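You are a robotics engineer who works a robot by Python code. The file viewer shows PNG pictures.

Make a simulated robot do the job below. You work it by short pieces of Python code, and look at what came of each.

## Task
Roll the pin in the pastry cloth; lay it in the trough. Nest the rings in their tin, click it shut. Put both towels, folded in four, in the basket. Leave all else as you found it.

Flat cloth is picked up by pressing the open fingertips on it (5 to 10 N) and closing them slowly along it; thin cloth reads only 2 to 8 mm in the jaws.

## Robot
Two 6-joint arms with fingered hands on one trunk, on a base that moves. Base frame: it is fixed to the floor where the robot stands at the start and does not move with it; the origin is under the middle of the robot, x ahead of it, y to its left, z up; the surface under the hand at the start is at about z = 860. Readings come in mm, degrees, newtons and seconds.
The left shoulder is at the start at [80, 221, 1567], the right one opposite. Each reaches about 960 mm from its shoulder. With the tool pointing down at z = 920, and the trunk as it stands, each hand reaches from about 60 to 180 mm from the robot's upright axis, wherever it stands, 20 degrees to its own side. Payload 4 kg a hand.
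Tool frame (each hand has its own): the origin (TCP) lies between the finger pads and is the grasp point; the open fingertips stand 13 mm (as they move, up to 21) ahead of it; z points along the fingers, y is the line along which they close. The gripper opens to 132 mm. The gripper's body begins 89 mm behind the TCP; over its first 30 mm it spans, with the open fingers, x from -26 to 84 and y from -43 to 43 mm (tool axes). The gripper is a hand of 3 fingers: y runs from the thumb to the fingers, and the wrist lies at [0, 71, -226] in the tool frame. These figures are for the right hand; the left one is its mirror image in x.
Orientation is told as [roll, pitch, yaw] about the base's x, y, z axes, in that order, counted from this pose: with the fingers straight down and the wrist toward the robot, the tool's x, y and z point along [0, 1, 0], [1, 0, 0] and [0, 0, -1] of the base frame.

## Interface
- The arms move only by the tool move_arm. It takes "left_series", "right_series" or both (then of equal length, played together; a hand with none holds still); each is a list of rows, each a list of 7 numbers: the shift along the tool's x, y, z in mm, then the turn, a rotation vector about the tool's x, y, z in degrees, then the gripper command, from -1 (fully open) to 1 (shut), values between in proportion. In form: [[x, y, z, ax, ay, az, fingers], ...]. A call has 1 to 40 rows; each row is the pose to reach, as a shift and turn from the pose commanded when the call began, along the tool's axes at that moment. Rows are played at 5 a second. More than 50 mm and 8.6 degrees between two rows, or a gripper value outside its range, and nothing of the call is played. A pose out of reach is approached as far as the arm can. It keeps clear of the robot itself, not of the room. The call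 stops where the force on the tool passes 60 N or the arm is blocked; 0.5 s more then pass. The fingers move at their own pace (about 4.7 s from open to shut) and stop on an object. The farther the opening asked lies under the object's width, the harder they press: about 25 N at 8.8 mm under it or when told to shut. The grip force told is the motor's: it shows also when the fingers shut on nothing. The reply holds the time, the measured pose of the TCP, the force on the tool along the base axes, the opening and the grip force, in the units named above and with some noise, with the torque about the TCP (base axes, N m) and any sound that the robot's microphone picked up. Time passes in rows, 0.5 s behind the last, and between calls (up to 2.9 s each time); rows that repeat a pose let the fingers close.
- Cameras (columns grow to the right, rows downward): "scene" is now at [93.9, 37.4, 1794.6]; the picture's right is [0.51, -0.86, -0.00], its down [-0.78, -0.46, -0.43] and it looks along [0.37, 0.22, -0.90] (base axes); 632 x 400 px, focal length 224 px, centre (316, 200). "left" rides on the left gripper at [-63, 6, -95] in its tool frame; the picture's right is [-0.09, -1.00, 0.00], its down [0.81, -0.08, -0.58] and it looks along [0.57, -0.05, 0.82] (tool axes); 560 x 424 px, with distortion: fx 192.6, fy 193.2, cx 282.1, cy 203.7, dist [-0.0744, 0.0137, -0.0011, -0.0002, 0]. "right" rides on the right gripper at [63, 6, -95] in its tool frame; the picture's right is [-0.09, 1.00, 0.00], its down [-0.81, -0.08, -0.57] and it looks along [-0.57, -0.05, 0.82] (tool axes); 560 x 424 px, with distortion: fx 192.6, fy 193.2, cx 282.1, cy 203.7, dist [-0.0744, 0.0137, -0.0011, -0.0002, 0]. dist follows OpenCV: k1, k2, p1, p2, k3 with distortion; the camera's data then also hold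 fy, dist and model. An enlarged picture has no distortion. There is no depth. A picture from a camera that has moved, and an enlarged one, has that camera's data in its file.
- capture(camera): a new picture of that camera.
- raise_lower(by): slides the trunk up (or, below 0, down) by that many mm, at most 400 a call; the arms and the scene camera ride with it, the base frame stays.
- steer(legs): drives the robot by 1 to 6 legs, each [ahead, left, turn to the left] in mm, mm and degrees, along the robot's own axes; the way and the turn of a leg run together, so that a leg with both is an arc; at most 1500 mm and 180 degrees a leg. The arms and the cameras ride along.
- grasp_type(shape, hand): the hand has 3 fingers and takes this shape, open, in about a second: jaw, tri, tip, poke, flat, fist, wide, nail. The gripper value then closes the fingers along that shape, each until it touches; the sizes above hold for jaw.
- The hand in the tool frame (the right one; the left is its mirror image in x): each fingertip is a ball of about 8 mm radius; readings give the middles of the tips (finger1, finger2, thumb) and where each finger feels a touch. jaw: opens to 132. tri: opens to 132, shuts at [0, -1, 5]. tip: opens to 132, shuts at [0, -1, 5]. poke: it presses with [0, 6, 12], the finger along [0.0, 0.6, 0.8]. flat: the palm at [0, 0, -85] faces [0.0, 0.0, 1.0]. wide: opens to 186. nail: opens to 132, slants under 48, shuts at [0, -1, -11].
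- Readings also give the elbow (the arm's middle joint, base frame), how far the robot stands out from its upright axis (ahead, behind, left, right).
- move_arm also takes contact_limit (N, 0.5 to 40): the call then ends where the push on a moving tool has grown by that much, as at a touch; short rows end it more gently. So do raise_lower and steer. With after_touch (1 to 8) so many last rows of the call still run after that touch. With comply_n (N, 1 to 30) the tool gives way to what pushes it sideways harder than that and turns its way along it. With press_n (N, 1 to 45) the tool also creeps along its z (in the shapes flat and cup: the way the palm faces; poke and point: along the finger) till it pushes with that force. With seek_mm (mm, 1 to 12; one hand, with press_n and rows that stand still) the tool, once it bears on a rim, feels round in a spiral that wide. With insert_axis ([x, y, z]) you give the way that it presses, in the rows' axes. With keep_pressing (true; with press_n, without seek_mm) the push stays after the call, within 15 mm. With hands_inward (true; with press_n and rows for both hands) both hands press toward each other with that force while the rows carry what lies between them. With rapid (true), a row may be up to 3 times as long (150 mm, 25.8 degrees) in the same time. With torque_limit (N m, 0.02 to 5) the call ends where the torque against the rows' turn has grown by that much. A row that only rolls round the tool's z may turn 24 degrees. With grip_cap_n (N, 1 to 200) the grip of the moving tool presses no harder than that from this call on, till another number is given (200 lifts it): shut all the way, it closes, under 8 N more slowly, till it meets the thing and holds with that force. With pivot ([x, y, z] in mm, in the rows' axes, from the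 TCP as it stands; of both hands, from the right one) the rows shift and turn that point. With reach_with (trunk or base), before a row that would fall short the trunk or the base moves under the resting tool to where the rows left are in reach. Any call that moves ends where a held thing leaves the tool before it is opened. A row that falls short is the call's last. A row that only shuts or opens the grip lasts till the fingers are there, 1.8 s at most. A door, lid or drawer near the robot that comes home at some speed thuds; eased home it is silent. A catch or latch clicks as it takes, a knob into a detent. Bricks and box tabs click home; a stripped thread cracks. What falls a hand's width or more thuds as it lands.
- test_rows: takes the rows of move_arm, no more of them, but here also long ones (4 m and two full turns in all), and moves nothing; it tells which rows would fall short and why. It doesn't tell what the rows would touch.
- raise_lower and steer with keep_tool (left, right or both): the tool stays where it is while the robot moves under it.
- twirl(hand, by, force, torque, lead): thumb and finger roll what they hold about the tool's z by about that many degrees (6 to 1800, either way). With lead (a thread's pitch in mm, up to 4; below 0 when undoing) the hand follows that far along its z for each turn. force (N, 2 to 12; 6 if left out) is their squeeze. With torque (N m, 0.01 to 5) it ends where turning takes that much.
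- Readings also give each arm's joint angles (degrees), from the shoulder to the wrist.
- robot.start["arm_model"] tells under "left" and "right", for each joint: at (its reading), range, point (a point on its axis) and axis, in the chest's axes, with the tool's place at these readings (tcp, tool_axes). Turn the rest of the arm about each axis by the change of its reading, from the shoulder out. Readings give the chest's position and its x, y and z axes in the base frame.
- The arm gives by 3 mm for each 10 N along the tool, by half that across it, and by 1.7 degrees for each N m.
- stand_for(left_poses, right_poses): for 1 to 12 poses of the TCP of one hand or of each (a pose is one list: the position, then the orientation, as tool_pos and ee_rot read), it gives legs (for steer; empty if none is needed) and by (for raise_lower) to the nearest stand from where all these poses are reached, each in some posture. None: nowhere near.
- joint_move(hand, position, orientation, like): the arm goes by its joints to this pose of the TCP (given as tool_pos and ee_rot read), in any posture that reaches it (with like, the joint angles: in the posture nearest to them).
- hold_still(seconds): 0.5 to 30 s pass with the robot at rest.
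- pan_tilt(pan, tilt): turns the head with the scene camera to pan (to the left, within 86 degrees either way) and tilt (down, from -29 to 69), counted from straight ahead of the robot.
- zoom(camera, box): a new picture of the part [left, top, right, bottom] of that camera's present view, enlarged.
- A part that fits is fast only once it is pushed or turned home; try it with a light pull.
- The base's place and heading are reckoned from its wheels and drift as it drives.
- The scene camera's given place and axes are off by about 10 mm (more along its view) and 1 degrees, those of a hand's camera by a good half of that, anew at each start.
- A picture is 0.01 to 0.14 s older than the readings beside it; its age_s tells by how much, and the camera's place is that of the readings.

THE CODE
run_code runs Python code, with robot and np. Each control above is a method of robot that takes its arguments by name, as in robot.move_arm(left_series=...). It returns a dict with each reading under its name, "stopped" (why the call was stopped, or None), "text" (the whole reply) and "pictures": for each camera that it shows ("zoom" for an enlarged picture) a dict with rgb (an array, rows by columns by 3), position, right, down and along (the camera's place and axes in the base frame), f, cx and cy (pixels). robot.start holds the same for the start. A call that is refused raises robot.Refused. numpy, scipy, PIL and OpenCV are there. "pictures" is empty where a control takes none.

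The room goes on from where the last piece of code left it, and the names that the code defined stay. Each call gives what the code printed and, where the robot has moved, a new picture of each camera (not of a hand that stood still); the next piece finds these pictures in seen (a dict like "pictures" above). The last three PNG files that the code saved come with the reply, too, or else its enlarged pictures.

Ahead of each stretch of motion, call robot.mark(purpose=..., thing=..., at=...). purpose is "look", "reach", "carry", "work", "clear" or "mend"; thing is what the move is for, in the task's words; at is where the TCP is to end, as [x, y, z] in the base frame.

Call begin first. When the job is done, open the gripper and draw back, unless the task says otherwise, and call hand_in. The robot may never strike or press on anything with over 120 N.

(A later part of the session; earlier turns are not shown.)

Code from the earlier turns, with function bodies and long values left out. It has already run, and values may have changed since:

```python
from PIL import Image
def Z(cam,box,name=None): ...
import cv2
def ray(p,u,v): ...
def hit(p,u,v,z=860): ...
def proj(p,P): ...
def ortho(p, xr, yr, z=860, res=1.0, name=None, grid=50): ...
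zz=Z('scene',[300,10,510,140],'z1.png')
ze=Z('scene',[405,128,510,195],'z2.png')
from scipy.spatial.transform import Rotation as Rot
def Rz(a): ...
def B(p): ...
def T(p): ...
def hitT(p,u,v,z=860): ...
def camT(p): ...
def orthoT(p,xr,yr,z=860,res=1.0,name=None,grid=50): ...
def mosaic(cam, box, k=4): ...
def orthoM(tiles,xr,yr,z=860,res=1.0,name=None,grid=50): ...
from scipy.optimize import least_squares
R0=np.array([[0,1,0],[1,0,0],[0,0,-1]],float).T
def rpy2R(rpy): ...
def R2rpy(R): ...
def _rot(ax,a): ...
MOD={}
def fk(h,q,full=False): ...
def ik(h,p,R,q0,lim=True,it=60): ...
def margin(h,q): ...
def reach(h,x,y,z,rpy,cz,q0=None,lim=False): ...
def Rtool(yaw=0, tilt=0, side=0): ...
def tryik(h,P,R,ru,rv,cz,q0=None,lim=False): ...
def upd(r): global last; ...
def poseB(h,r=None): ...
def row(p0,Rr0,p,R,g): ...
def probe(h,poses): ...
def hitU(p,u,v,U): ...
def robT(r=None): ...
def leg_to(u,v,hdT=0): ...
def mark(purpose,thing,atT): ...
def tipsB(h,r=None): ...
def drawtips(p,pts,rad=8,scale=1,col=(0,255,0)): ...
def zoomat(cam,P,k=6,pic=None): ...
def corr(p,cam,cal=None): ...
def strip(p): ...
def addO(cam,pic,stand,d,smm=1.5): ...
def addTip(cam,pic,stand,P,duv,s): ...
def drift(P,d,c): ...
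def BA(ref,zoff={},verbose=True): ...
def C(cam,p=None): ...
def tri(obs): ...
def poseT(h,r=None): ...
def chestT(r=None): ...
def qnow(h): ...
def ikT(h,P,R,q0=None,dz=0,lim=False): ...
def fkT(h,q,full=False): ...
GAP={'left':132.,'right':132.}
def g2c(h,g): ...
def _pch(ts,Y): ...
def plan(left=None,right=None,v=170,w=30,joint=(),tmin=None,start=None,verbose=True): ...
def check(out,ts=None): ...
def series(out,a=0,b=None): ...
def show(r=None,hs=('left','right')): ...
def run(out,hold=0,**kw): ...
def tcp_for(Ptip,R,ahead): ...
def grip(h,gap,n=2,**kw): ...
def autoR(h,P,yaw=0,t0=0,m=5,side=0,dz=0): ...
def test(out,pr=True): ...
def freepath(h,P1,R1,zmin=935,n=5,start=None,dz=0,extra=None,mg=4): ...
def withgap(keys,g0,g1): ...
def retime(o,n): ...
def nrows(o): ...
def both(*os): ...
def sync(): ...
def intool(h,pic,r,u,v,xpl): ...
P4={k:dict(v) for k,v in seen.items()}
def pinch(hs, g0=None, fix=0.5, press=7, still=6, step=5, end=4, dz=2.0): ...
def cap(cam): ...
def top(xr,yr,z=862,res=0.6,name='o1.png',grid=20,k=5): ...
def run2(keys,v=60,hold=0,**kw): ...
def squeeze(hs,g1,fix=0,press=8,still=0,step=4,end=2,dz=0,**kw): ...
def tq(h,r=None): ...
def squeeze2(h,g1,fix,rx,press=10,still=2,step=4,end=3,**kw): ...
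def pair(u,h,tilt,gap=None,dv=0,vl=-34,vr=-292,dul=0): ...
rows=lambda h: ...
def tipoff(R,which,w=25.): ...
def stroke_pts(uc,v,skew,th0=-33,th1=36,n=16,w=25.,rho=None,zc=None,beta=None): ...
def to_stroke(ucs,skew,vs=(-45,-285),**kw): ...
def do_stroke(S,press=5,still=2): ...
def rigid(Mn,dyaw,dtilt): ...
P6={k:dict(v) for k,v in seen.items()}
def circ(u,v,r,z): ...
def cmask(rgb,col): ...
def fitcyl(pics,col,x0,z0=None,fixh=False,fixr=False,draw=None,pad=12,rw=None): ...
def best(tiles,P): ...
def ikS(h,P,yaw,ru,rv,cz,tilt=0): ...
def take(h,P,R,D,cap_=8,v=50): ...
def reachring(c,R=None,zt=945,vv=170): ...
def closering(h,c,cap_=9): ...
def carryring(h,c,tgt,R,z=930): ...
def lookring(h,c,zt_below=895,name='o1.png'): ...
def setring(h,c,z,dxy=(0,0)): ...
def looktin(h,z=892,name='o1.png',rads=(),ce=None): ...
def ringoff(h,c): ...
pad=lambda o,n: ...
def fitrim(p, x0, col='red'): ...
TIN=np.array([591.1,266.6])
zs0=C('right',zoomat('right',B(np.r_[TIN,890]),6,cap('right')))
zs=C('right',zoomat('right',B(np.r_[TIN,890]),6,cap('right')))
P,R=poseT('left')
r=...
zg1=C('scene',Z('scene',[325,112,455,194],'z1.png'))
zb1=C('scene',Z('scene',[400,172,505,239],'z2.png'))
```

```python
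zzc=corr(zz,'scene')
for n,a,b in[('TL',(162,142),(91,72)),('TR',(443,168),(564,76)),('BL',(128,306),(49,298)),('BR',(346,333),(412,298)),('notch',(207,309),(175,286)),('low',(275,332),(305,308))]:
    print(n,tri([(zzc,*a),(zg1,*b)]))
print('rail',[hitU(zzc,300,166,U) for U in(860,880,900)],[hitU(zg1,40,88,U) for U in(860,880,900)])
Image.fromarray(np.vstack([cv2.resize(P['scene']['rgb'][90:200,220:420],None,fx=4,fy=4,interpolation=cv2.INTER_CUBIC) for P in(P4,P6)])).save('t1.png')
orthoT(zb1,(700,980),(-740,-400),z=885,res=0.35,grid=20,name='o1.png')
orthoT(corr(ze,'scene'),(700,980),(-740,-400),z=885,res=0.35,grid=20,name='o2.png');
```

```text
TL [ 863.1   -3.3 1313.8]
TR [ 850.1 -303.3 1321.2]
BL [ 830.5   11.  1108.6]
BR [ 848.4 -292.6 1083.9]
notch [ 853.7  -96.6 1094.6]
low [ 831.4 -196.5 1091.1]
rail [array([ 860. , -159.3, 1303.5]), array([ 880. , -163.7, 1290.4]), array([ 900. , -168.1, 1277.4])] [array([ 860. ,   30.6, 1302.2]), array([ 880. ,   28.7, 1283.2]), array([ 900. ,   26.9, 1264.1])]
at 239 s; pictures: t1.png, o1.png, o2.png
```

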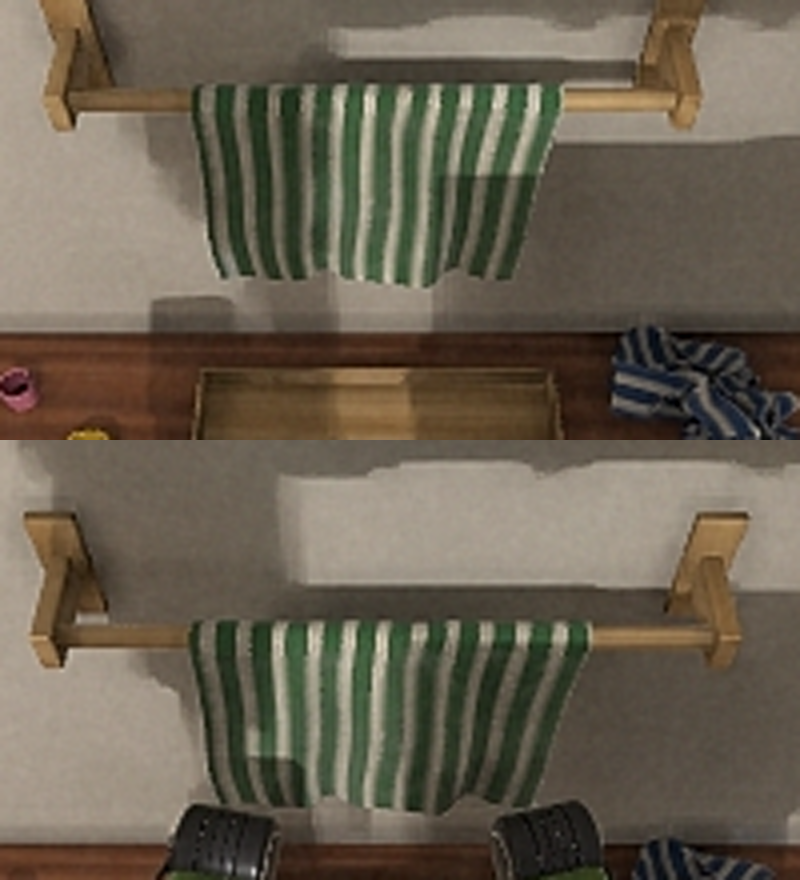

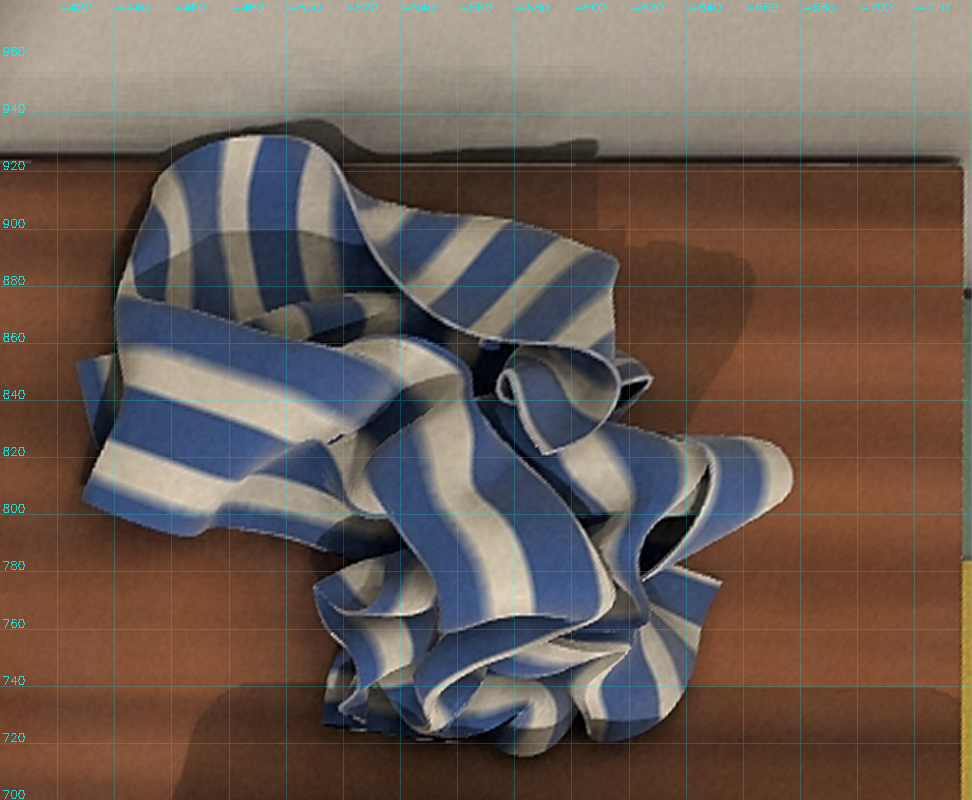

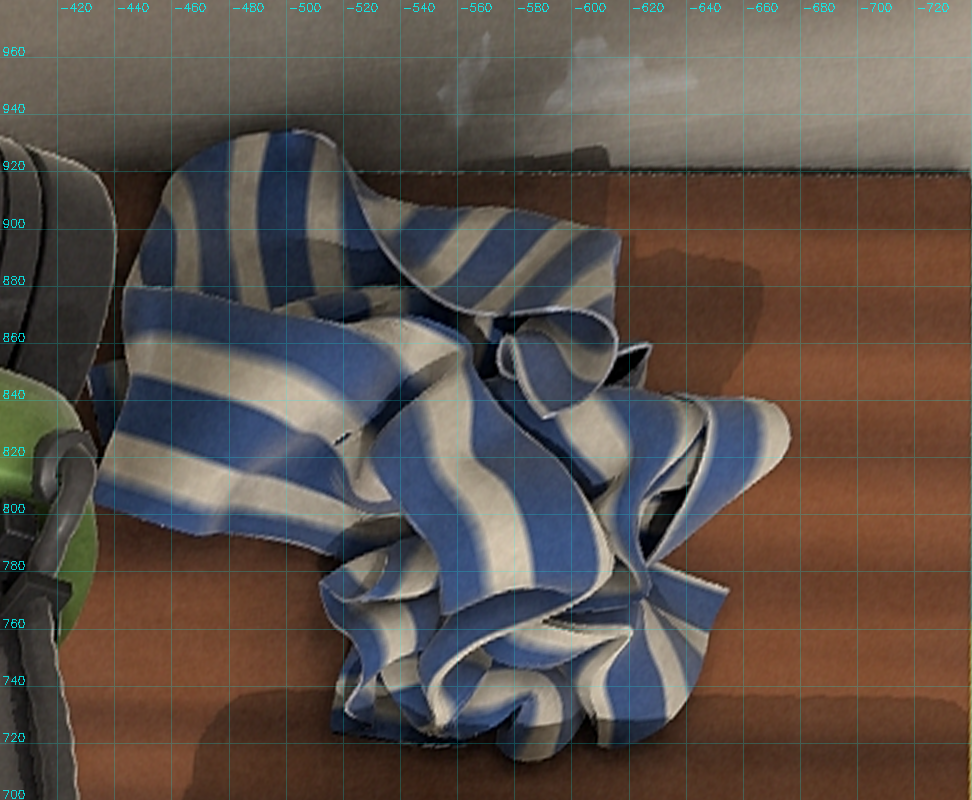

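```python
def Rhold(h,nyaw,al,ga):
    s=1 if h=='right' else -1
    return Rz(nyaw)@Rot.from_euler('y',-ga,degrees=True).as_matrix()@Rot.from_euler('x',s*al,degrees=True).as_matrix()@R0
def ikR(h,P,R,rob,cz,q0):
    A=Rz(rob[2]);return ik(h,A.T@(np.array(P,float)-[rob[0],rob[1],cz])-[4.7,0,0],A.T@R,q0,False)
rng_=np.random.default_rng(0)
def allik(h,P,R,rob,cz,n=14):
    out=[];rg=MOD[h]['rng']
    for i in range(n):
        q0=np.array([rng_.uniform(-60,60),rng_.uniform(-20,60),rng_.uniform(40,120),rng_.uniform(-150,150),rng_.uniform(-100,100),rng_.uniform(-150,150)])
        q,e=ikR(h,P,R,rob,cz,q0);q=(q+180)%360-180
        if e<1 and margin(h,q)>-12 and not any(np.abs(q-o).max()<2 for o in out): out.append(q)
    return out
print(Rhold('right',0,90,180).round(1))
for cz,ru in[(1586,240),(1450,240),(1400,200)]:
  for al,ga in[(90,180),(90,150),(70,180),(70,160),(55,160),(110,180)]:
    print(cz,ru,al,ga,[(q.round().astype(int).tolist(),round(margin('right',q))) for q in allik('right',(845,-280,1105),Rhold('right',0,al,ga),(ru,-145,0),cz)])
for cz in(1586,1450):
  for x in(300,400,500):
    for al,ga in[(90,0),(90,30),(90,60),(70,30),(70,60),(45,30),(45,60)]:
        print('hang',cz,x,al,ga,[(q.round().astype(int).tolist(),round(margin('right',q))) for q in allik('right',(x,-140,1330),Rhold('right',0,al,ga),(0,0,0),cz)])
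```

```text
[[-0. -1.  0.]
 [ 0.  0.  1.]
 [-1.  0.  0.]]
1586 240 90 180 [([17, 19, 53, -83, 68, -19], 47), ([17, 19, 53, 97, -68, 161], 11)]
1586 240 90 150 [([17, 18, 61, 74, -68, -161], 11), ([17, 18, 61, -106, 68, 19], 47)]
1586 240 70 180 []
1586 240 70 160 [([16, 20, 43, -75, 66, -3], 41), ([16, 20, 43, 105, -66, 177], -5)]
1586 240 55 160 [([13, 25, 23, 124, -72, 167], 5), ([13, 26, 22, -56, 72, -13], 20)]
1586 240 110 180 [([15, 14, 73, -106, 64, -8], 51), ([15, 14, 73, 74, -64, 172], 0)]
1450 240 90 180 [([17, 14, 83, -93, 67, 8], 48), ([17, 14, 83, 87, -67, -172], 0)]
1450 240 90 150 [([17, 16, 87, -113, 76, 43], 39), ([17, 16, 87, 67, -76, -137], 35)]
1450 240 70 180 [([15, 15, 70, -71, 66, 0], 49), ([15, 15, 70, 109, -66, -180], -8)]
1450 240 70 160 [([16, 11, 80, 91, -62, -152], 20), ([16, 11, 80, -89, 62, 28], 53)]
1450 240 55 160 [([13, 8, 75, 108, -56, -158], 14), ([13, 8, 75, -72, 56, 22], 59)]
1450 240 110 180 [([15, 15, 95, 65, -72, -165], 7), ([15, 15, 95, -115, 72, 15], 43)]
1400 200 90 180 [([16, 21, 82, -96, 66, 14], 49), ([16, 21, 82, 84, -66, -166], 6)]
1400 200 90 150 [([15, 23, 84, -115, 77, 48], 38), ([15, 23, 84, 65, -77, -132], 38)]
1400 200 70 180 [([14, 20, 70, -73, 63, 6], 52), ([14, 20, 70, 107, -63, -174], -2)]
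1400 200 70 160 [([15, 17, 80, -92, 61, 35], 54), ([15, 17, 80, 88, -61, -145], 27)]
1400 200 55 160 [([12, 13, 77, -76, 53, 30], 62), ([12, 13, 77, 104, -53, -150], 22)]
1400 200 110 180 [([14, 23, 92, -117, 73, 20], 42), ([14, 23, 92, 63, -73, -160], 12)]
hang 1586 300 90 0 []
hang 1586 300 90 30 []
hang 1586 300 90 60 []
hang 1586 300 70 30 []
hang 1586 300 70 60 []
hang 1586 300 45 30 []
hang 1586 300 45 60 []
hang 1586 400 90 0 []
hang 1586 400 90 30 []
hang 1586 400 90 60 []
hang 1586 400 70 30 []
hang 1586 400 70 60 []
hang 1586 400 45 30 []
hang 1586 400 45 60 []
hang 1586 500 90 0 []
hang 1586 500 90 30 []
hang 1586 500 90 60 []
hang 1586 500 70 30 []
hang 1586 500 70 60 []
hang 1586 500 45 30 []
hang 1586 500 45 60 []
hang 1450 300 90 0 [([26, 7, 135, 151, -124, 73], -9), ([26, 7, 135, -29, 124, -107], -9)]
hang 1450 300 90 30 []
hang 1450 300 90 60 []
hang 1450 300 70 30 []
hang 1450 300 70 60 []
hang 1450 300 45 30 []
hang 1450 300 45 60 []
hang 1450 400 90 0 [([20, 18, 118, -38, 126, -115], -11), ([20, 18, 118, 142, -126, 65], -11)]
hang 1450 400 90 30 []
hang 1450 400 90 60 []
hang 1450 400 70 30 []
hang 1450 400 70 60 []
hang 1450 400 45 30 []
hang 1450 400 45 60 []
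hang 1450 500 90 0 []
hang 1450 500 90 30 []
hang 1450 500 90 60 []
hang 1450 500 70 30 []
hang 1450 500 70 60 []
hang 1450 500 45 30 []
hang 1450 500 45 60 []
at 239 s; pictures: none, as the robot has not moved
```

```python
def bestm(h,P,R,rob,cz):
    s=allik(h,P,R,rob,cz,n=4);return max([margin(h,q) for q in s]) if s else -99
for cz,x,z in[(1586,450,1330),(1586,600,1330),(1586,700,1330),(1586,500,1200),(1586,500,1100),(1586,350,1100),(1586,500,1000)]:
    print('cz',cz,'x',x,'z',z,'  rows alpha, cols gamma 0,30,60,90,120,150,180')
    for al in(0,25,50,75):
        print('   ',al,[int(bestm('right',(x,-140,z),Rhold('right',0,al,ga),(0,0,0),cz)) for ga in(0,30,60,90,120,150,180)])
```

```text
cz 1586 x 450 z 1330   rows alpha, cols gamma 0,30,60,90,120,150,180
    0 [-99, -99, -99, -4, 12, 35, 52]
    25 [-99, -99, -99, -5, 10, 31, 54]
    50 [-99, -99, -99, 4, 12, 27, 44]
    75 [-99, -99, -99, -4, 16, 24, 32]
cz 1586 x 600 z 1330   rows alpha, cols gamma 0,30,60,90,120,150,180
    0 [-99, -99, -11, 14, 28, 53, 48]
    25 [-99, -99, -10, 15, 19, 50, 54]
    50 [-99, -99, -10, 17, 33, 48, 55]
    75 [-99, -99, -99, 3, 25, 43, 50]
cz 1586 x 700 z 1330   rows alpha, cols gamma 0,30,60,90,120,150,180
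    0 [-99, -99, -3, 30, 43, 72, -99]
    25 [-99, -99, -2, 33, 43, 69, 22]
    50 [-99, -99, -2, 23, 51, 68, 45]
    75 [-99, -99, -5, 11, 31, 48, 52]
cz 1586 x 500 z 1200   rows alpha, cols gamma 0,30,60,90,120,150,180
    0 [-99, -99, 9, 18, 39, 54, 21]
    25 [-99, -99, 9, 18, 37, 52, 32]
    50 [-99, -99, 0, 27, 38, 55, 40]
    75 [-99, -99, -9, 10, 30, 43, 43]
cz 1586 x 500 z 1100   rows alpha, cols gamma 0,30,60,90,120,150,180
    0 [-99, -11, 24, 35, 46, 40, -99]
    25 [-99, -9, 26, 35, 45, 49, -99]
    50 [-99, -11, 13, 42, 52, 52, -99]
    75 [-99, -99, 1, 21, 38, 45, 37]
cz 1586 x 350 z 1100   rows alpha, cols gamma 0,30,60,90,120,150,180
    0 [-99, -9, 11, 22, 31, 38, -99]
    25 [-99, -8, 4, 18, 26, 43, 5]
    50 [-99, -99, 10, 30, 34, 38, 21]
    75 [-99, -99, -5, 12, 26, 31, 26]
cz 1586 x 500 z 1000   rows alpha, cols gamma 0,30,60,90,120,150,180
    0 [-99, 5, 41, 45, 53, -99, -99]
    25 [-99, 6, 42, 45, 55, -99, -99]
    50 [-99, 2, 27, 52, 58, -99, -99]
    75 [-99, 0, 15, 32, 46, 38, -99]
at 239 s; pictures: none, as the robot has not moved
```

```python
def prt(s): return [(q.round().astype(int).tolist(),round(margin('right',q))) for q in s]
for ru in(160,200,240):
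  for ga in(120,135,150):
    print(ru,ga,prt(allik('right',(845,-275,1100),Rhold('right',0,10,ga),(ru,-145,0),1586)),prt(allik('right',(800,-275,1055),Rhold('right',0,10,ga),(ru,-145,0),1586)))
def seq(rob,ve,cz=1586):
    keys=[(ve-90,1335,118),(ve-90,1300,112),(ve+100,1150,80),(ve+225,1085,65),(ve+110,980,42),(ve,885,25)]
    for h,u in(('left',290),('right',570)):
        q=np.array([0,0,100,0,-70,0.]);s=[]
        for v,z,ga in keys:
            q,e=ikR(h,(u,v,z),Rhold(h,90,0,ga),rob,cz,q);s.append(('X' if e>1 else '')+str(q.round().astype(int).tolist())+'m%d'%margin(h,q))
        print('  ',h,*s)
for rob in[(30,-530,60),(80,-530,60),(60,-580,75),(120,-480,50)]:
    print(rob);seq(rob,-35)
```

```text
160 120 [([-8, 6, 61, 1, 13, -6], 59)] [([-9, 4, 55, 4, 21, -8], 53)]
160 135 [([-8, 22, 25, 0, 47, -7], 23)] []
160 150 [] []
200 120 [([-9, 0, 69, 6, 11, -11], 66), ([-9, 0, 69, -173, -11, 169], -9)] [([-10, -3, 62, 8, 20, -12], 60), ([-10, -3, 63, -172, -20, 168], -8)]
200 135 [([-9, 11, 43, 1, 41, -8], 41)] [([-10, 12, 29, 3, 53, -9], 27)]
200 150 [] []
240 120 [([-10, -6, 75, 13, 11, -17], 60), ([-10, -6, 75, -167, -11, 163], -3)] [([-12, -9, 68, 12, 20, -16], 57), ([-12, -9, 69, -168, -20, 164], -4)]
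240 135 [([-10, 3, 53, 3, 38, -10], 51)] [([-11, 3, 42, 5, 49, -10], 40), ([-11, 3, 42, -175, -49, 170], -11)]
240 150 [] []
(30, -530, 60)
   left [-61, 5, 103, -79, -95, 72]m20 [-61, 5, 102, -73, -97, 74]m18 [-33, 12, 89, -35, -83, 62]m32 [-18, 27, 64, -19, -75, 50]m39 [-21, 24, 62, -1, -84, 52]m30 [-25, 23, 49, 13, -82, 52]m33
   right [25, 0, 110, 64, -63, -60]m37 [25, 0, 108, 59, -65, -59]m38 [6, 23, 74, 24, -65, -40]m50 X[-2, 51, 24, 13, -53, -33]m21 X[-1, 62, -9, 1, -51, -30]m-10 X[1, 56, -9, -8, -60, -26]m-10
(80, -530, 60)
   left [-61, -2, 112, -79, -95, 71]m19 [-62, -2, 111, -73, -97, 73]m17 [-30, 5, 98, -34, -82, 58]m32 [-14, 21, 75, -18, -78, 46]m37 [-18, 17, 72, -1, -88, 48]m27 [-22, 15, 62, 12, -86, 50]m28
   right [20, -6, 116, 61, -59, -57]m31 [21, -6, 115, 57, -62, -56]m32 [1, 18, 81, 21, -65, -34]m50 X[-7, 52, 21, 12, -50, -29]m19 [-5, 51, 12, 1, -62, -25]m10 X[-3, 56, -12, -8, -57, -22]m-13
(60, -580, 75)
   left [-63, 8, 100, -75, -83, 70]m32 [-64, 8, 98, -69, -85, 71]m30 [-39, 21, 76, -33, -74, 57]m40 [-27, 47, 30, -19, -60, 50]m28 [-30, 43, 29, -1, -70, 45]m27 X[-33, 33, 35, 11, -78, 45]m33
   right [39, -5, 115, 63, -62, -59]m32 [39, -6, 114, 58, -64, -58]m33 [18, 18, 81, 23, -66, -37]m49 X[10, 58, 8, 15, -44, -34]m6 [12, 56, 2, 1, -56, -28]m0 X[14, 34, 35, -7, -81, -27]m32
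(120, -480, 50)
   left [-66, -12, 121, -83, -109, 73]m6 [-66, -12, 120, -77, -110, 77]m4 [-25, -10, 114, -36, -86, 62]m29 [-4, 4, 97, -17, -83, 44]m32 [-8, 0, 93, -1, -92, 48]m22 [-14, -2, 83, 12, -90, 53]m24
   right [8, -10, 120, 60, -57, -56]m26 [9, -11, 119, 55, -60, -55]m28 [-11, 15, 86, 20, -66, -31]m49 [-18, 45, 33, 11, -56, -26]m31 [-17, 38, 37, 1, -74, -23]m35 [-15, 38, 23, -6, -75, -22]m20
at 239 s; pictures: none, as the robot has not moved
```

```python
sync()
mark('reach','green towel',(785,-275,1045))
r=upd(robot.steer(legs=[leg_to(195,-143)]));print(robT())
def jgoal(h,P,R,qg):
    q,e=ikT(h,P,R,np.array(qg,float));return q,e
def freeq(h,qb,zmin=950,n=6,extra=None,mg=5,qa=None):
    qa=ikT(h,*poseT(h))[0] if qa is None else qa;X0=np.linspace(qa,qb,n+1)[1:-1];rg=MOD[h]['rng']
    z0=fkT(h,qa)[0][2];z1=fkT(h,qb)[0][2];zf=np.minimum(zmin,np.minimum(z0+np.arange(n+1)*45,z1+np.arange(n+1)[::-1]*45))
    def res(x):
        Q=np.vstack([qa,x.reshape(-1,6),qb]);F=[fkT(h,q,True) for q in Q];Ps=np.array([f[0] for f in F]);Rs=np.array([f[1] for f in F])
        r=[np.diff(Q,axis=0).ravel()*0.8,np.diff(Ps,axis=0).ravel()*0.35,np.diff(Ps,2,axis=0).ravel()*0.3,np.degrees(Rot.from_matrix(Rs[1:]@Rs[:-1].transpose(0,2,1)).as_rotvec()).ravel()*0.8,
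           np.maximum(0,zf-Ps[:,2])[1:-1]*5,np.maximum(0,mg-np.minimum(Q-rg[:,0],rg[:,1]-Q))[1:-1].ravel()*25]
        if extra: r.append(np.concatenate([np.atleast_1d(extra(f)) for f in F[1:-1]]))
        return np.concatenate(r)
    x=least_squares(res,X0.ravel(),max_nfev=40).x.reshape(-1,6);return np.vstack([qa,x,qb])
def fromq(h,Q,g1,v=190,w=38,g0=None):
    from scipy.interpolate import CubicSpline
    cs=CubicSpline(np.linspace(0,1,len(Q)),Q);s=np.linspace(0,1,121);F=[fkT(h,q) for q in cs(s)]
    Ps=np.array([f[0] for f in F]);Rs=np.array([f[1] for f in F]);Qs=cs(s)
    c=np.maximum.reduce([np.linalg.norm(np.diff(Ps,axis=0),axis=1)/v,np.degrees(Rot.from_matrix(Rs[1:]@Rs[:-1].transpose(0,2,1)).magnitude())/w,np.abs(np.diff(Qs,axis=0)).max(1)/55])
    t=np.r_[0,np.cumsum(c)];g0=GAP[h] if g0 is None else g0;n=int(np.ceil(max(t[-1],abs(g1-g0)/27)/0.2))+3
    vel=np.minimum(1,np.minimum(np.arange(n)+1,np.arange(n)[::-1]+1)/3.);tt=np.r_[0,np.cumsum(vel)];tt*=t[-1]/tt[-1]
    F=[fkT(h,q) for q in cs(np.interp(tt,t,s))]
    return {h:(np.array([f[0] for f in F]),np.array([f[1] for f in F]),np.linspace(g0,g1,n+1))}
RG_={h:Rhold(h,0,8,128) for h in('left','right')}
PG=dict(left=np.array([838,-10,1100.]),right=np.array([843,-275,1095.]))
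os_=[]
for h in('left','right'):
    Pp=PG[h]-75*RG_[h][:,2];qb,e=jgoal(h,Pp,RG_[h],[-10,0,60,0,25,0]);print(h,Pp,qb,e)
    Q=freeq(h,qb,zmin=965,extra=lambda f:np.maximum(0,f[0][0]-785)*3);os_.append(fromq(h,Q,28))
o=both(*os_);check(o);print(o['left'][0][::4],o['right'][0][::4]);print(test(o))
```

```text
[ 189.1 -146.8    0.1]
left [ 779.5    0.4 1054.3] [-8.7  1.5 50.2  4.2 36.  -8. ] 0.0007767110449880745
right [ 784.5 -285.4 1049.3] [-9.4  3.2 47.1  5.6 37.4 -9.4] 0.001660962555607204
left rows 25 keys None min margin 38.8 at 3 [ -17.1  -17.2  108.2  -29.7  -60.3 -113.5] ikerr 0.0 max dq 7 end q [-8.7  1.5 50.2  4.2 36.  -8. ] zmin 964 wrist umax 560 zmin 972
right rows 25 keys None min margin 37.0 at 2 [ -11.   -18.9  110.   -25.5  -57.7 -130.3] ikerr 0.0 max dq 6 end q [-9.4  3.2 47.1  5.6 37.4 -9.4] zmin 965 wrist umax 565 zmin 967
[[ 592.8    7.9  964.4]
 [ 621.9    0.1  967.6]
 [ 658.9   -8.4  975.6]
 [ 692.7  -13.1  988.7]
 [ 723.5  -12.9 1006.9]
 [ 752.    -7.8 1029.2]
 [ 777.2   -0.4 1052.1]] [[ 589.1 -337.3  964.7]
 [ 619.  -323.7  967.5]
 [ 657.5 -307.5  974.6]
 [ 692.9 -295.3  986.7]
 [ 725.3 -288.1 1003.9]
 [ 755.5 -285.3 1025.2]
 [ 782.1 -285.3 1047.2]]
True
at 241 s; pictures: scene, right, left
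```

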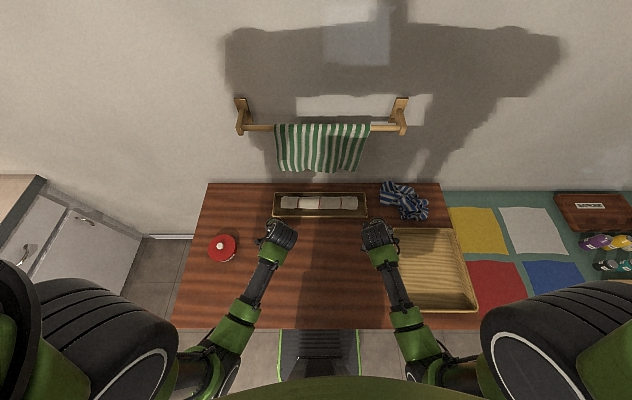

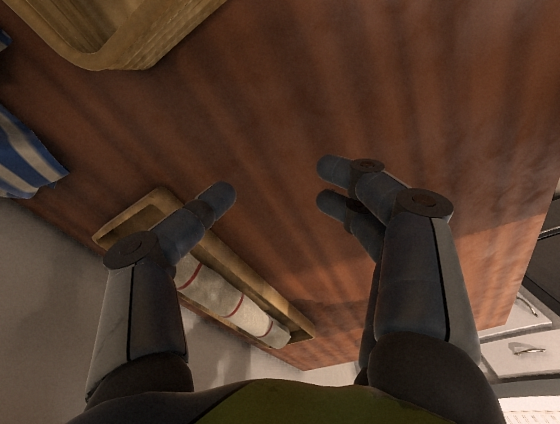

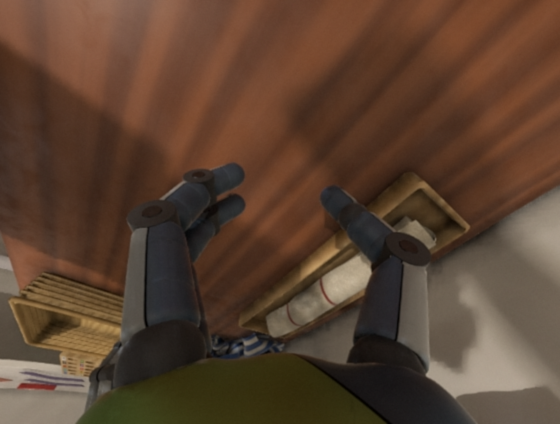

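```python
r=run(o)
```

```text
left T [ 779.     1.7 1054.1] z-axis [ 78. -14.  61.] F [-2.2  3.9  3.1] gap 27.2 grip 0.0 q [-9.1  0.6 51.6  4.9 35.7 -8.8]
  right T [ 784.1 -283.8 1050.3] z-axis [78. 14. 61.] F [-1.8  0.7  2.2] gap 28.2 grip 0.2 q [-9.2  2.  49.3  5.4 36.6 -9.3]
  t 247.4 chest z 1586.6 stopped None {"left joints allow a turn about the tool's z of": [60.0, -70.0], "right joints allow a turn about the tool's z of": [60.0, -50.0]}
at 247 s; pictures: scene, right, left
```

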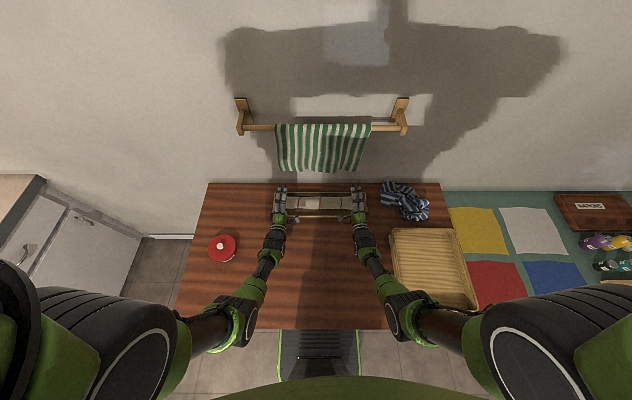

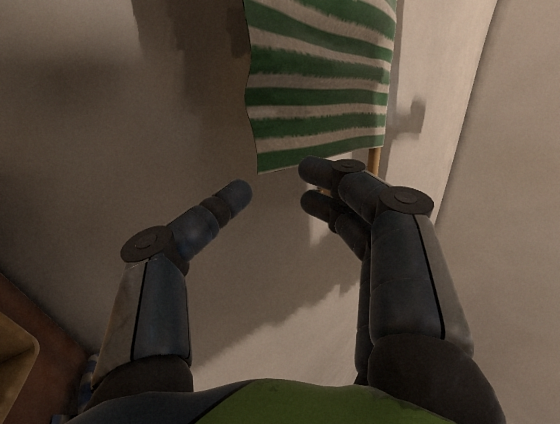

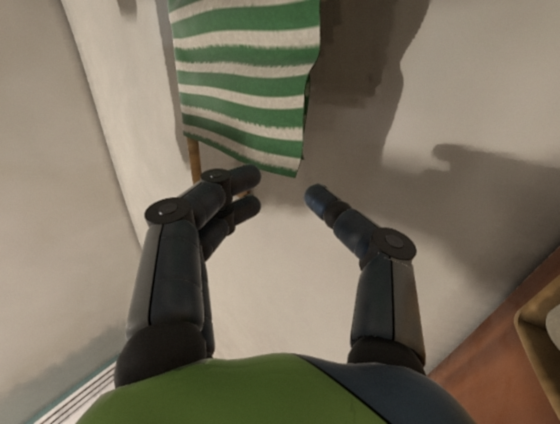

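```python
def bright(p,name,k=1.5): Image.fromarray(np.clip(p['rgb']*k,0,255).astype(np.uint8)).save(name)
zl=C('left',Z('left',[190,10,430,192]));bright(zl,'z1.png',1.3)
zr=C('right',Z('right',[150,10,390,192]));bright(zr,'z2.png',1.8)
zs=C('scene',Z('scene',[268,115,378,185],'z3.png'))
print(T(zl['position']),T(zr['position']))
```

```text
[689.  -51.6 991.2] [ 695.3 -237.9  992.8]
at 247 s; pictures: z1.png, z2.png, z3.png
```

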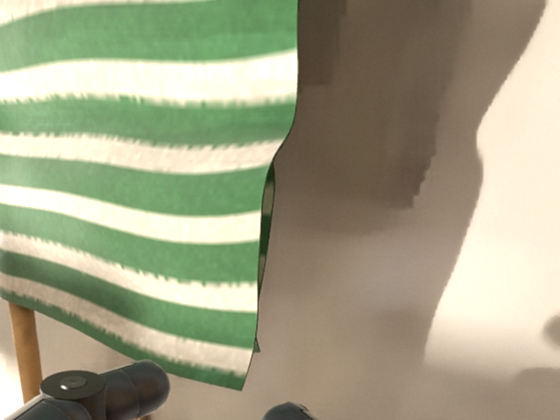

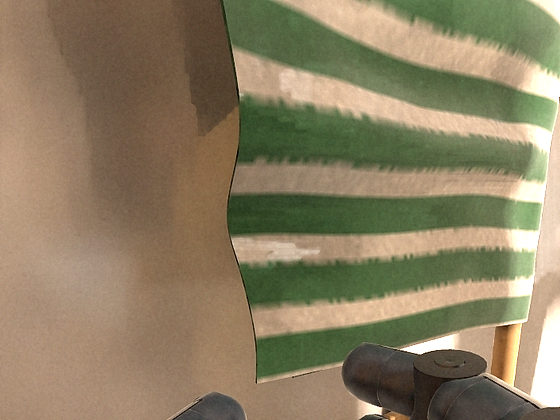

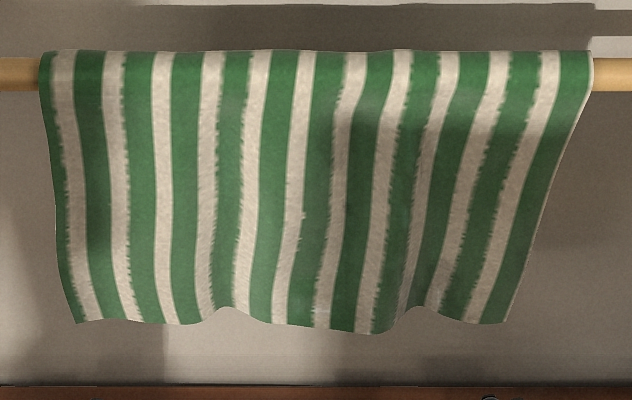

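```python
print('BL',tri([(zl,242,390),(zs,76,324)]),'BR',tri([(zr,256,383),(zs,505,323)]))
print('L hem',tri([(zl,250,358),(zs,91,321)]),tri([(zl,258,298),(zs,130,320)]),tri([(zl,261,226),(zs,170,324)]),tri([(zl,277,154),(zs,210,313)]))
print('R hem',tri([(zr,254,323),(zs,472,321)]),tri([(zr,236,252),(zs,432,309)]))
print('top',tri([(zl,12,303),(zs,39,75)]),tri([(zr,508,324),(zs,590,75)]))
for U in(850,860,870,880,890): print(U,'back corner L',hitU(zl,260,352,U),hitU(zl,273,200,U),'R bound',hitU(zr,256,383,U))
```

```text
BL [ 843.9   12.1 1085. ] BR [ 849.1 -292.3 1077.1]
L hem [ 846.9   -0.5 1085. ] [ 847.1  -27.5 1084.9] [ 842.9  -55.3 1085.1] [ 851.2  -81.8 1086.9]
R hem [ 848.8 -267.6 1080.2] [ 858.2 -239.9 1081.7]
top [ 856.1    4.8 1303.6] [ 855.7 -307.  1302.8]
850 back corner L [ 850.    -7.5 1081.5] [ 850.   -66.9 1085.2] R bound [ 850.  -292.6 1077.6]
860 back corner L [ 860.    -4.7 1087.1] [ 860.   -67.9 1091.1] R bound [ 860.  -296.1 1083. ]
870 back corner L [ 870.    -2.  1092.7] [ 870.   -68.8 1096.9] R bound [ 870.  -299.7 1088.5]
880 back corner L [ 880.     0.8 1098.3] [ 880.   -69.8 1102.8] R bound [ 880.  -303.2 1094. ]
890 back corner L [ 890.     3.5 1104. ] [ 890.   -70.7 1108.6] R bound [ 890.  -306.7 1099.5]
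at 247 s; pictures: none, as the robot has not moved
```

```python
sync()
HEM=dict(left=np.array([846.5,-8,1085.]),right=np.array([849,-272,1079.5]))
K={h:[(HEM[h]+[-14,0,-6],RG_[h],40),(HEM[h]+[-3,0,2],None,40),(HEM[h]+[-3,0,17],None,40)] for h in HEM}
o=plan(**K,v=[60,30,30])
mark('reach','green towel',HEM['right']+[-3,0,17])
if test(o):
    r=run(o,hold=1)
    zl2=C('left',Z('left',[170,60,410,242]));bright(zl2,'z1.png',1.3)
    zr2=C('right',Z('right',[150,60,390,242]));bright(zr2,'z2.png',1.8)
    zs2=C('scene',Z('scene',[268,135,378,205],'z3.png'))
```

```text
left rows 11 keys [5, 8, 11] min margin 46.7 at 7 [-8.8  8.  48.7  5.  31.  -9. ] ikerr 0.0 max dq 2 end q [-8.7  5.8 55.4  5.6 26.6 -9.7] zmin 1054 wrist umax 624 zmin 972
right rows 11 keys [5, 8, 11] min margin 43.5 at 7 [ -9.7   9.5  45.5   6.9  32.8 -10.6] ikerr 0.0 max dq 3 end q [ -9.7   7.   52.7   7.8  28.1 -11.7] zmin 1050 wrist umax 626 zmin 969
  left T [ 843.8   -7.4 1101.8] z-axis [ 78. -14.  61.] F [-2.6  3.7  2.2] gap 38.1 grip 0.0 q [ -9.    5.1  56.5   6.1  26.4 -10.3]
  right T [ 845.  -272.2 1096.1] z-axis [78. 14. 61.] F [-1.6  0.   1.7] gap 39.0 grip 0.0 q [ -9.5   6.   54.4   7.6  27.5 -11.6]
  t 250.1 chest z 1586.6 stopped None {"left joints allow a turn about the tool's z of": [60.0, 0.0], "right joints allow a turn about the tool's z of": [0.0, -60.0]}
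at 250 s; pictures: scene, right, left, z1.png, z2.png, z3.png
```

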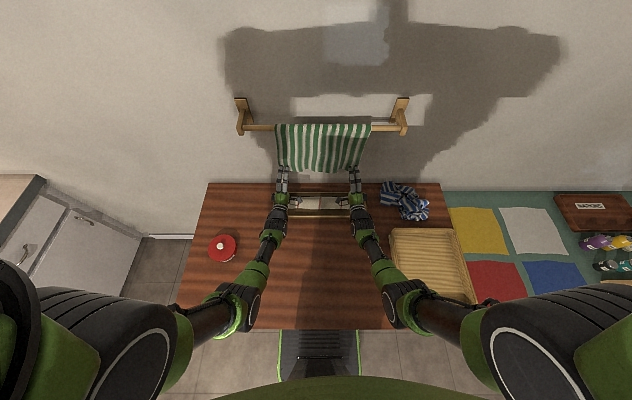

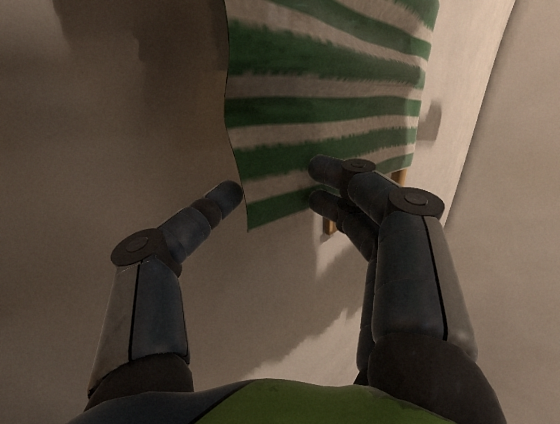

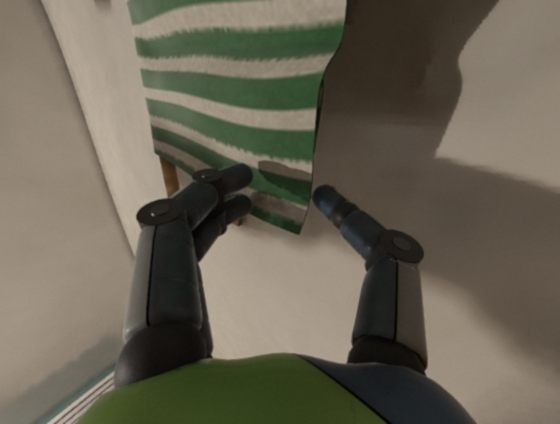

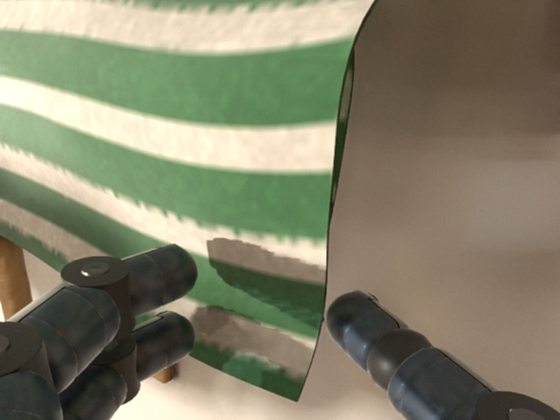

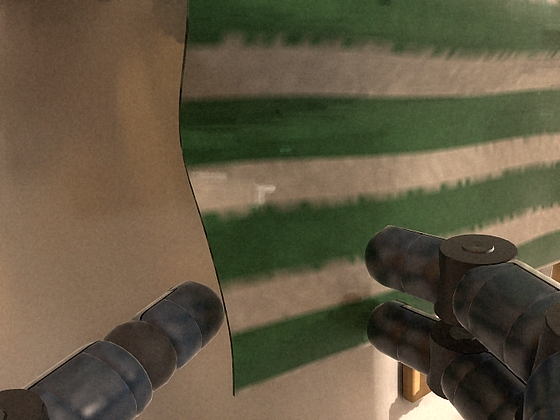

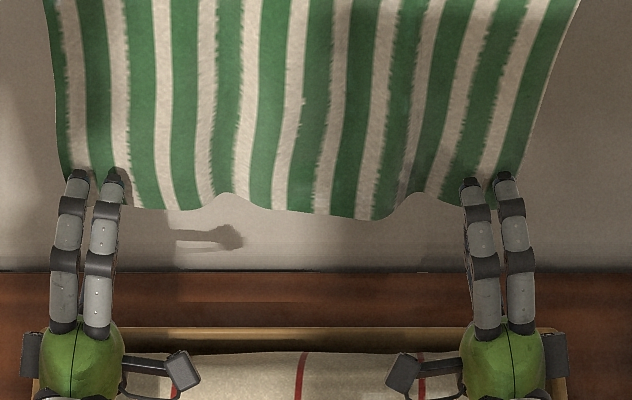

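```python
for h,a,b in(('left',(zl,242,390),(zl2,299,401)),('right',(zr,256,383),(zr2,234,396)),('left',(zl,260,352),(zl2,324,322))):
    X=tri([a,b]);P,R=poseT(h);print(h,X,'in tool',R.T@(X-P))
for h in('left','right'): print(T(tipsB(h)))
```

```text
left [ 842.8    9.9 1084.3] in tool [ 15.6 -13.1 -13.9]
right [ 848.3 -292.  1076.7] in tool [-18.2 -17.4 -12.1]
left [ 875.4   -0.4 1096.1] in tool [ 10.  -23.9  20.1]
[[ 830.6  -20.1 1125.6]
 [ 831.7    3.6 1128.1]
 [ 865.9   -8.2 1082.5]]
[[ 830.3 -260.2 1119.8]
 [ 833.8 -283.4 1122.8]
 [ 865.8 -271.  1076.3]]
at 250 s; pictures: none, as the robot has not moved
```

```python
sync()
K={h:[(poseT(h)[0]+[-1,0,4],None,14),(None,None,0)] for h in HEM}
r=run(plan(**K,verbose=False),hold=3,grip_cap_n=200)
print(r['left_fingertips'],r['right_fingertips'])
zl2=C('left',Z('left',[170,60,410,242]));bright(zl2,'z1.png',1.3)
zr2=C('right',Z('right',[150,60,390,242]));bright(zr2,'z2.png',1.8)
```

```text
left T [ 842.2   -7.4 1106.6] z-axis [ 78. -14.  61.] F [-2.9  4.3  2.9] gap 6.1 grip 25.0 q [ -9.    4.3  58.5   6.4  25.2 -10.6]
  right T [ 844.2 -272.3 1100.5] z-axis [78. 14. 61.] F [-2.1  0.6  1.4] gap 7.7 grip 25.3 q [ -9.5   5.2  56.2   7.9  26.5 -12. ]
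  t 253.2 chest z 1586.6 stopped None {'left_mean force': [-4.22, 2.64, 3.0], 'right_mean force': [-1.97, -0.3, 1.61], "left joints allow a turn about the tool's z of": [70.0, 0.0], "right joints allow a turn about the tool's z of": [0.0, -60.0]}
[[-12.0, 4.7, 2.3], [11.6, 6.7, 3.0], [-0.4, -2.5, -0.6]] [[12.2, 5.9, 2.0], [-12.2, 5.6, 3.0], [0.3, -5.3, 0.0]]
at 254 s; pictures: scene, right, left, z1.png, z2.png
```

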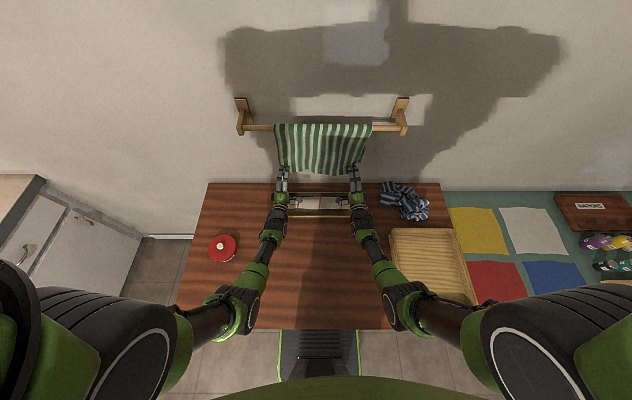

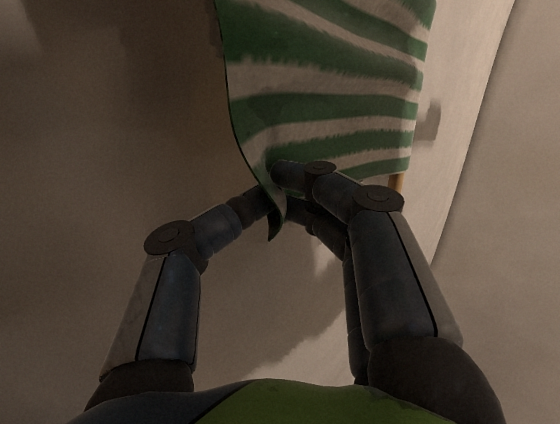

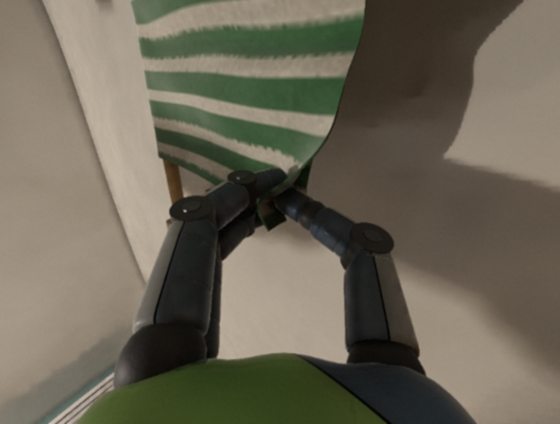

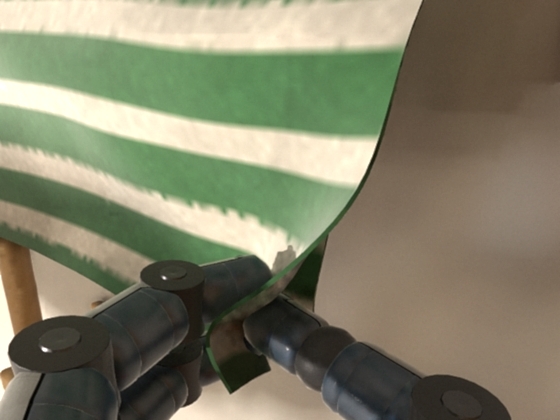

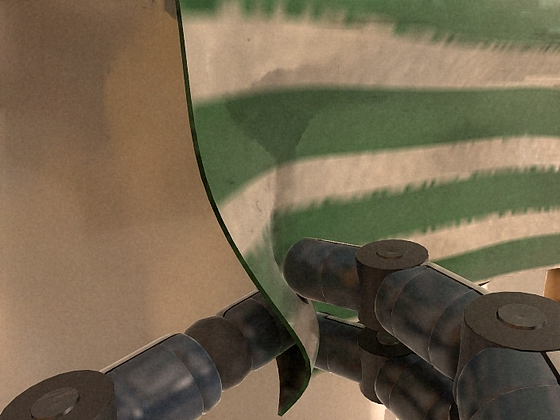

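```python
os_=[]
for h,v in(('left',-6),('right',-279)):
    qb,e=jgoal(h,(695,v,1335),Rhold(h,0,4,118),[-10,0,110,0,-60,0]);print(qb,e)
    qm,e=jgoal(h,(765,v,1200),Rhold(h,0,4,126),[-10,0,90,0,-10,0]);print(qm,e)
    Q=freeq(h,qb,zmin=1100,extra=lambda f,v=v:(f[0][1]-v)*4);os_.append(fromq(h,Q,0,v=130,w=30,g0=0))
o=both(*os_);check(o)
print(np.c_[o['left'][0],o['right'][0]][::2],np.linalg.norm(o['left'][0]-o['right'][0],axis=1),np.linalg.norm(o['left'][0][:,[0,2]]-[857,1303],axis=1));print(test(o))
```

```text
[-19.3 -27.  132.7 -30.7 -32.   28.4] 0.008968729443333738
[ -14.1  -14.    95.3 -112.5  -11.8  111.4] 0.013187245416117929
[-20.1 -26.8 132.7 -32.1 -32.6  29.6] 0.01051160131640866
[ -14.5  -14.    95.4 -110.8  -12.3  109.6] 0.010250933740278498
left rows 14 keys None min margin 14.3 at 14 [-19.3 -27.  132.7 -30.7 -32.   28.4] ikerr 0.0 max dq 8 end q [-19.3 -27.  132.7 -30.7 -32.   28.4] zmin 1107 wrist umax 623 zmin 1025
right rows 14 keys None min margin 14.3 at 14 [-20.1 -26.8 132.7 -32.1 -32.6  29.6] ikerr 0.0 max dq 8 end q [-20.1 -26.8 132.7 -32.1 -32.6  29.6] zmin 1101 wrist umax 624 zmin 1019
[[ 842.2   -7.4 1106.6  844.2 -272.3 1100.5]
 [ 830.6   -6.4 1126.1  832.8 -277.1 1120.1]
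 [ 807.1   -6.  1164.8  809.1 -279.2 1159.9]
 [ 783.2   -6.  1203.2  784.8 -279.  1199.5]
 [ 758.7   -6.  1241.3  759.9 -279.  1238.7]
 [ 733.6   -6.  1279.1  734.4 -279.  1277.5]
 [ 708.    -6.  1316.4  708.3 -279.  1315.9]
 [ 695.    -6.  1335.   695.  -279.  1335. ]] [264.9 267.4 270.8 273.1 273.3 273.  273.  273.  273.  273.  273.  273.  273.  273.  273. ] [196.9 190.8 178.9 162.1 146.9 134.  124.1 117.9 116.1 118.8 125.7 136.3 149.6 159.8 165.1]
left hand would fall short: row 7 (row 7: the arm can't take that pose from this posture; short by 17.0 mm and 1.0 degrees; another posture of the arm reaches the last pose; with reach_with the robot looks for a place from which the rows are in reach)
False
at 254 s; pictures: scene
```

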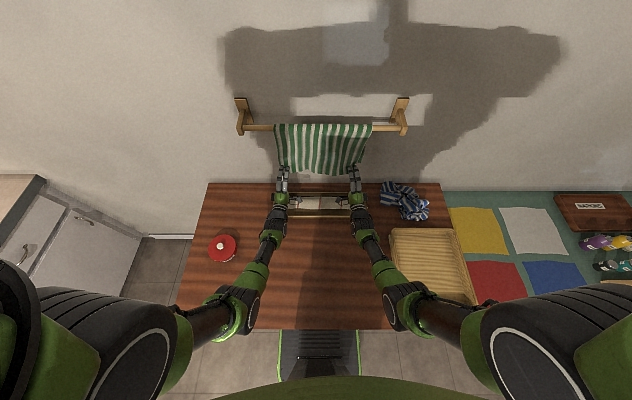

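```python
for vv,al in[(90,4),(90,10),(130,12),(70,14)]:
    os_=[]
    for h,v in(('left',-6),('right',-279)):
        qb,e=jgoal(h,(695,v,1335),Rhold(h,0,al,112),[-10,0,110,0,-60,0])
        Q=freeq(h,qb,zmin=1100,extra=lambda f,v=v:(f[0][1]-v)*4);os_.append(fromq(h,Q,0,v=vv,w=30,g0=0))
    o=both(*os_);check(o);ok=test(o);print(vv,al,ok)
    if ok:break
if ok:
    mark('carry','green towel',(570,-125,1335))
    r=run(o)
```

```text
left rows 19 keys None min margin 10.4 at 19 [-19.6 -26.6 136.6 -23.8 -41.3  22. ] ikerr 0.0 max dq 6 end q [-19.6 -26.6 136.6 -23.8 -41.3  22. ] zmin 1107 wrist umax 623 zmin 1025
right rows 19 keys None min margin 10.4 at 19 [-20.4 -26.5 136.6 -25.1 -41.8  23.1] ikerr 0.0 max dq 6 end q [-20.4 -26.5 136.6 -25.1 -41.8  23.1] zmin 1101 wrist umax 624 zmin 1019
left hand would fall short: row 8 (row 8: the arm can't take that pose from this posture; short by 10.0 mm and 1.0 degrees; another posture of the arm reaches the last pose; with reach_with the robot looks for a place from which the rows are in reach)
90 4 False
left rows 19 keys None min margin 9.8 at 19 [-12.9 -27.3 137.2  -7.2 -38.5   3.3] ikerr 0.0 max dq 6 end q [-12.9 -27.3 137.2  -7.2 -38.5   3.3] zmin 1107 wrist umax 623 zmin 1025
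right rows 19 keys None min margin 9.8 at 19 [-13.7 -27.2 137.2  -8.8 -38.7   4.7] ikerr 0.0 max dq 6 end q [-13.7 -27.2 137.2  -8.8 -38.7   4.7] zmin 1101 wrist umax 624 zmin 1019
left hand would fall short: row 8 (row 8: the arm can't take that pose from this posture; short by 5.0 mm and 0.0 degrees; another posture of the arm reaches the last pose; with reach_with the robot looks for a place from which the rows are in reach)
right hand would fall short: row 9 (row 9: the arm can't take that pose from this posture; short by 15.0 mm and 1.0 degrees; another posture of the arm reaches the last pose; with reach_with the robot looks for a place from which the rows are in reach)
90 10 False
left rows 14 keys None min margin 9.7 at 14 [-10.6 -27.3 137.3  -1.2 -38.4  -3.4] ikerr 0.0 max dq 8 end q [-10.6 -27.3 137.3  -1.2 -38.4  -3.4] zmin 1107 wrist umax 623 zmin 1025
right rows 14 keys None min margin 9.7 at 14 [-11.4 -27.3 137.3  -2.9 -38.6  -1.9] ikerr 0.0 max dq 9 end q [-11.4 -27.3 137.3  -2.9 -38.6  -1.9] zmin 1101 wrist umax 624 zmin 1019
right hand would fall short: row 7 (row 7: the arm can't take that pose from this posture; short by 23.0 mm and 2.0 degrees; another posture of the arm reaches the last pose; with reach_with the robot looks for a place from which the rows are in reach)
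130 12 False
left rows 23 keys None min margin 9.7 at 23 [ -8.3 -27.2 137.3   4.7 -38.8 -10. ] ikerr 0.0 max dq 5 end q [ -8.3 -27.2 137.3   4.7 -38.8 -10. ] zmin 1107 wrist umax 623 zmin 1025
right rows 23 keys None min margin 9.6 at 23 [ -9.1 -27.2 137.4   3.  -38.8  -8.6] ikerr 0.0 max dq 5 end q [ -9.1 -27.2 137.4   3.  -38.8  -8.6] zmin 1101 wrist umax 624 zmin 1019
70 14 True
  left T [ 695.4   -5.9 1334.8] z-axis [ 90. -24.  36.] F [-1.7  3.7  1.7] gap 5.4 grip 24.8 q [ -9.1 -27.4 137.5   3.5 -38.7  -8.7]
  right T [ 693.6 -279.7 1334.5] z-axis [90. 24. 37.] F [-1.  -0.   1.8] gap 7.7 grip 25.0 q [ -8.4 -27.9 137.6   4.4 -37.9  -9.7]
  t 259.2 chest z 1586.6 stopped None {"left joints allow a turn about the tool's z of": [150.0, -170.0], "right joints allow a turn about the tool's z of": [170.0, -150.0]}
at 260 s; pictures: scene, right, left
```

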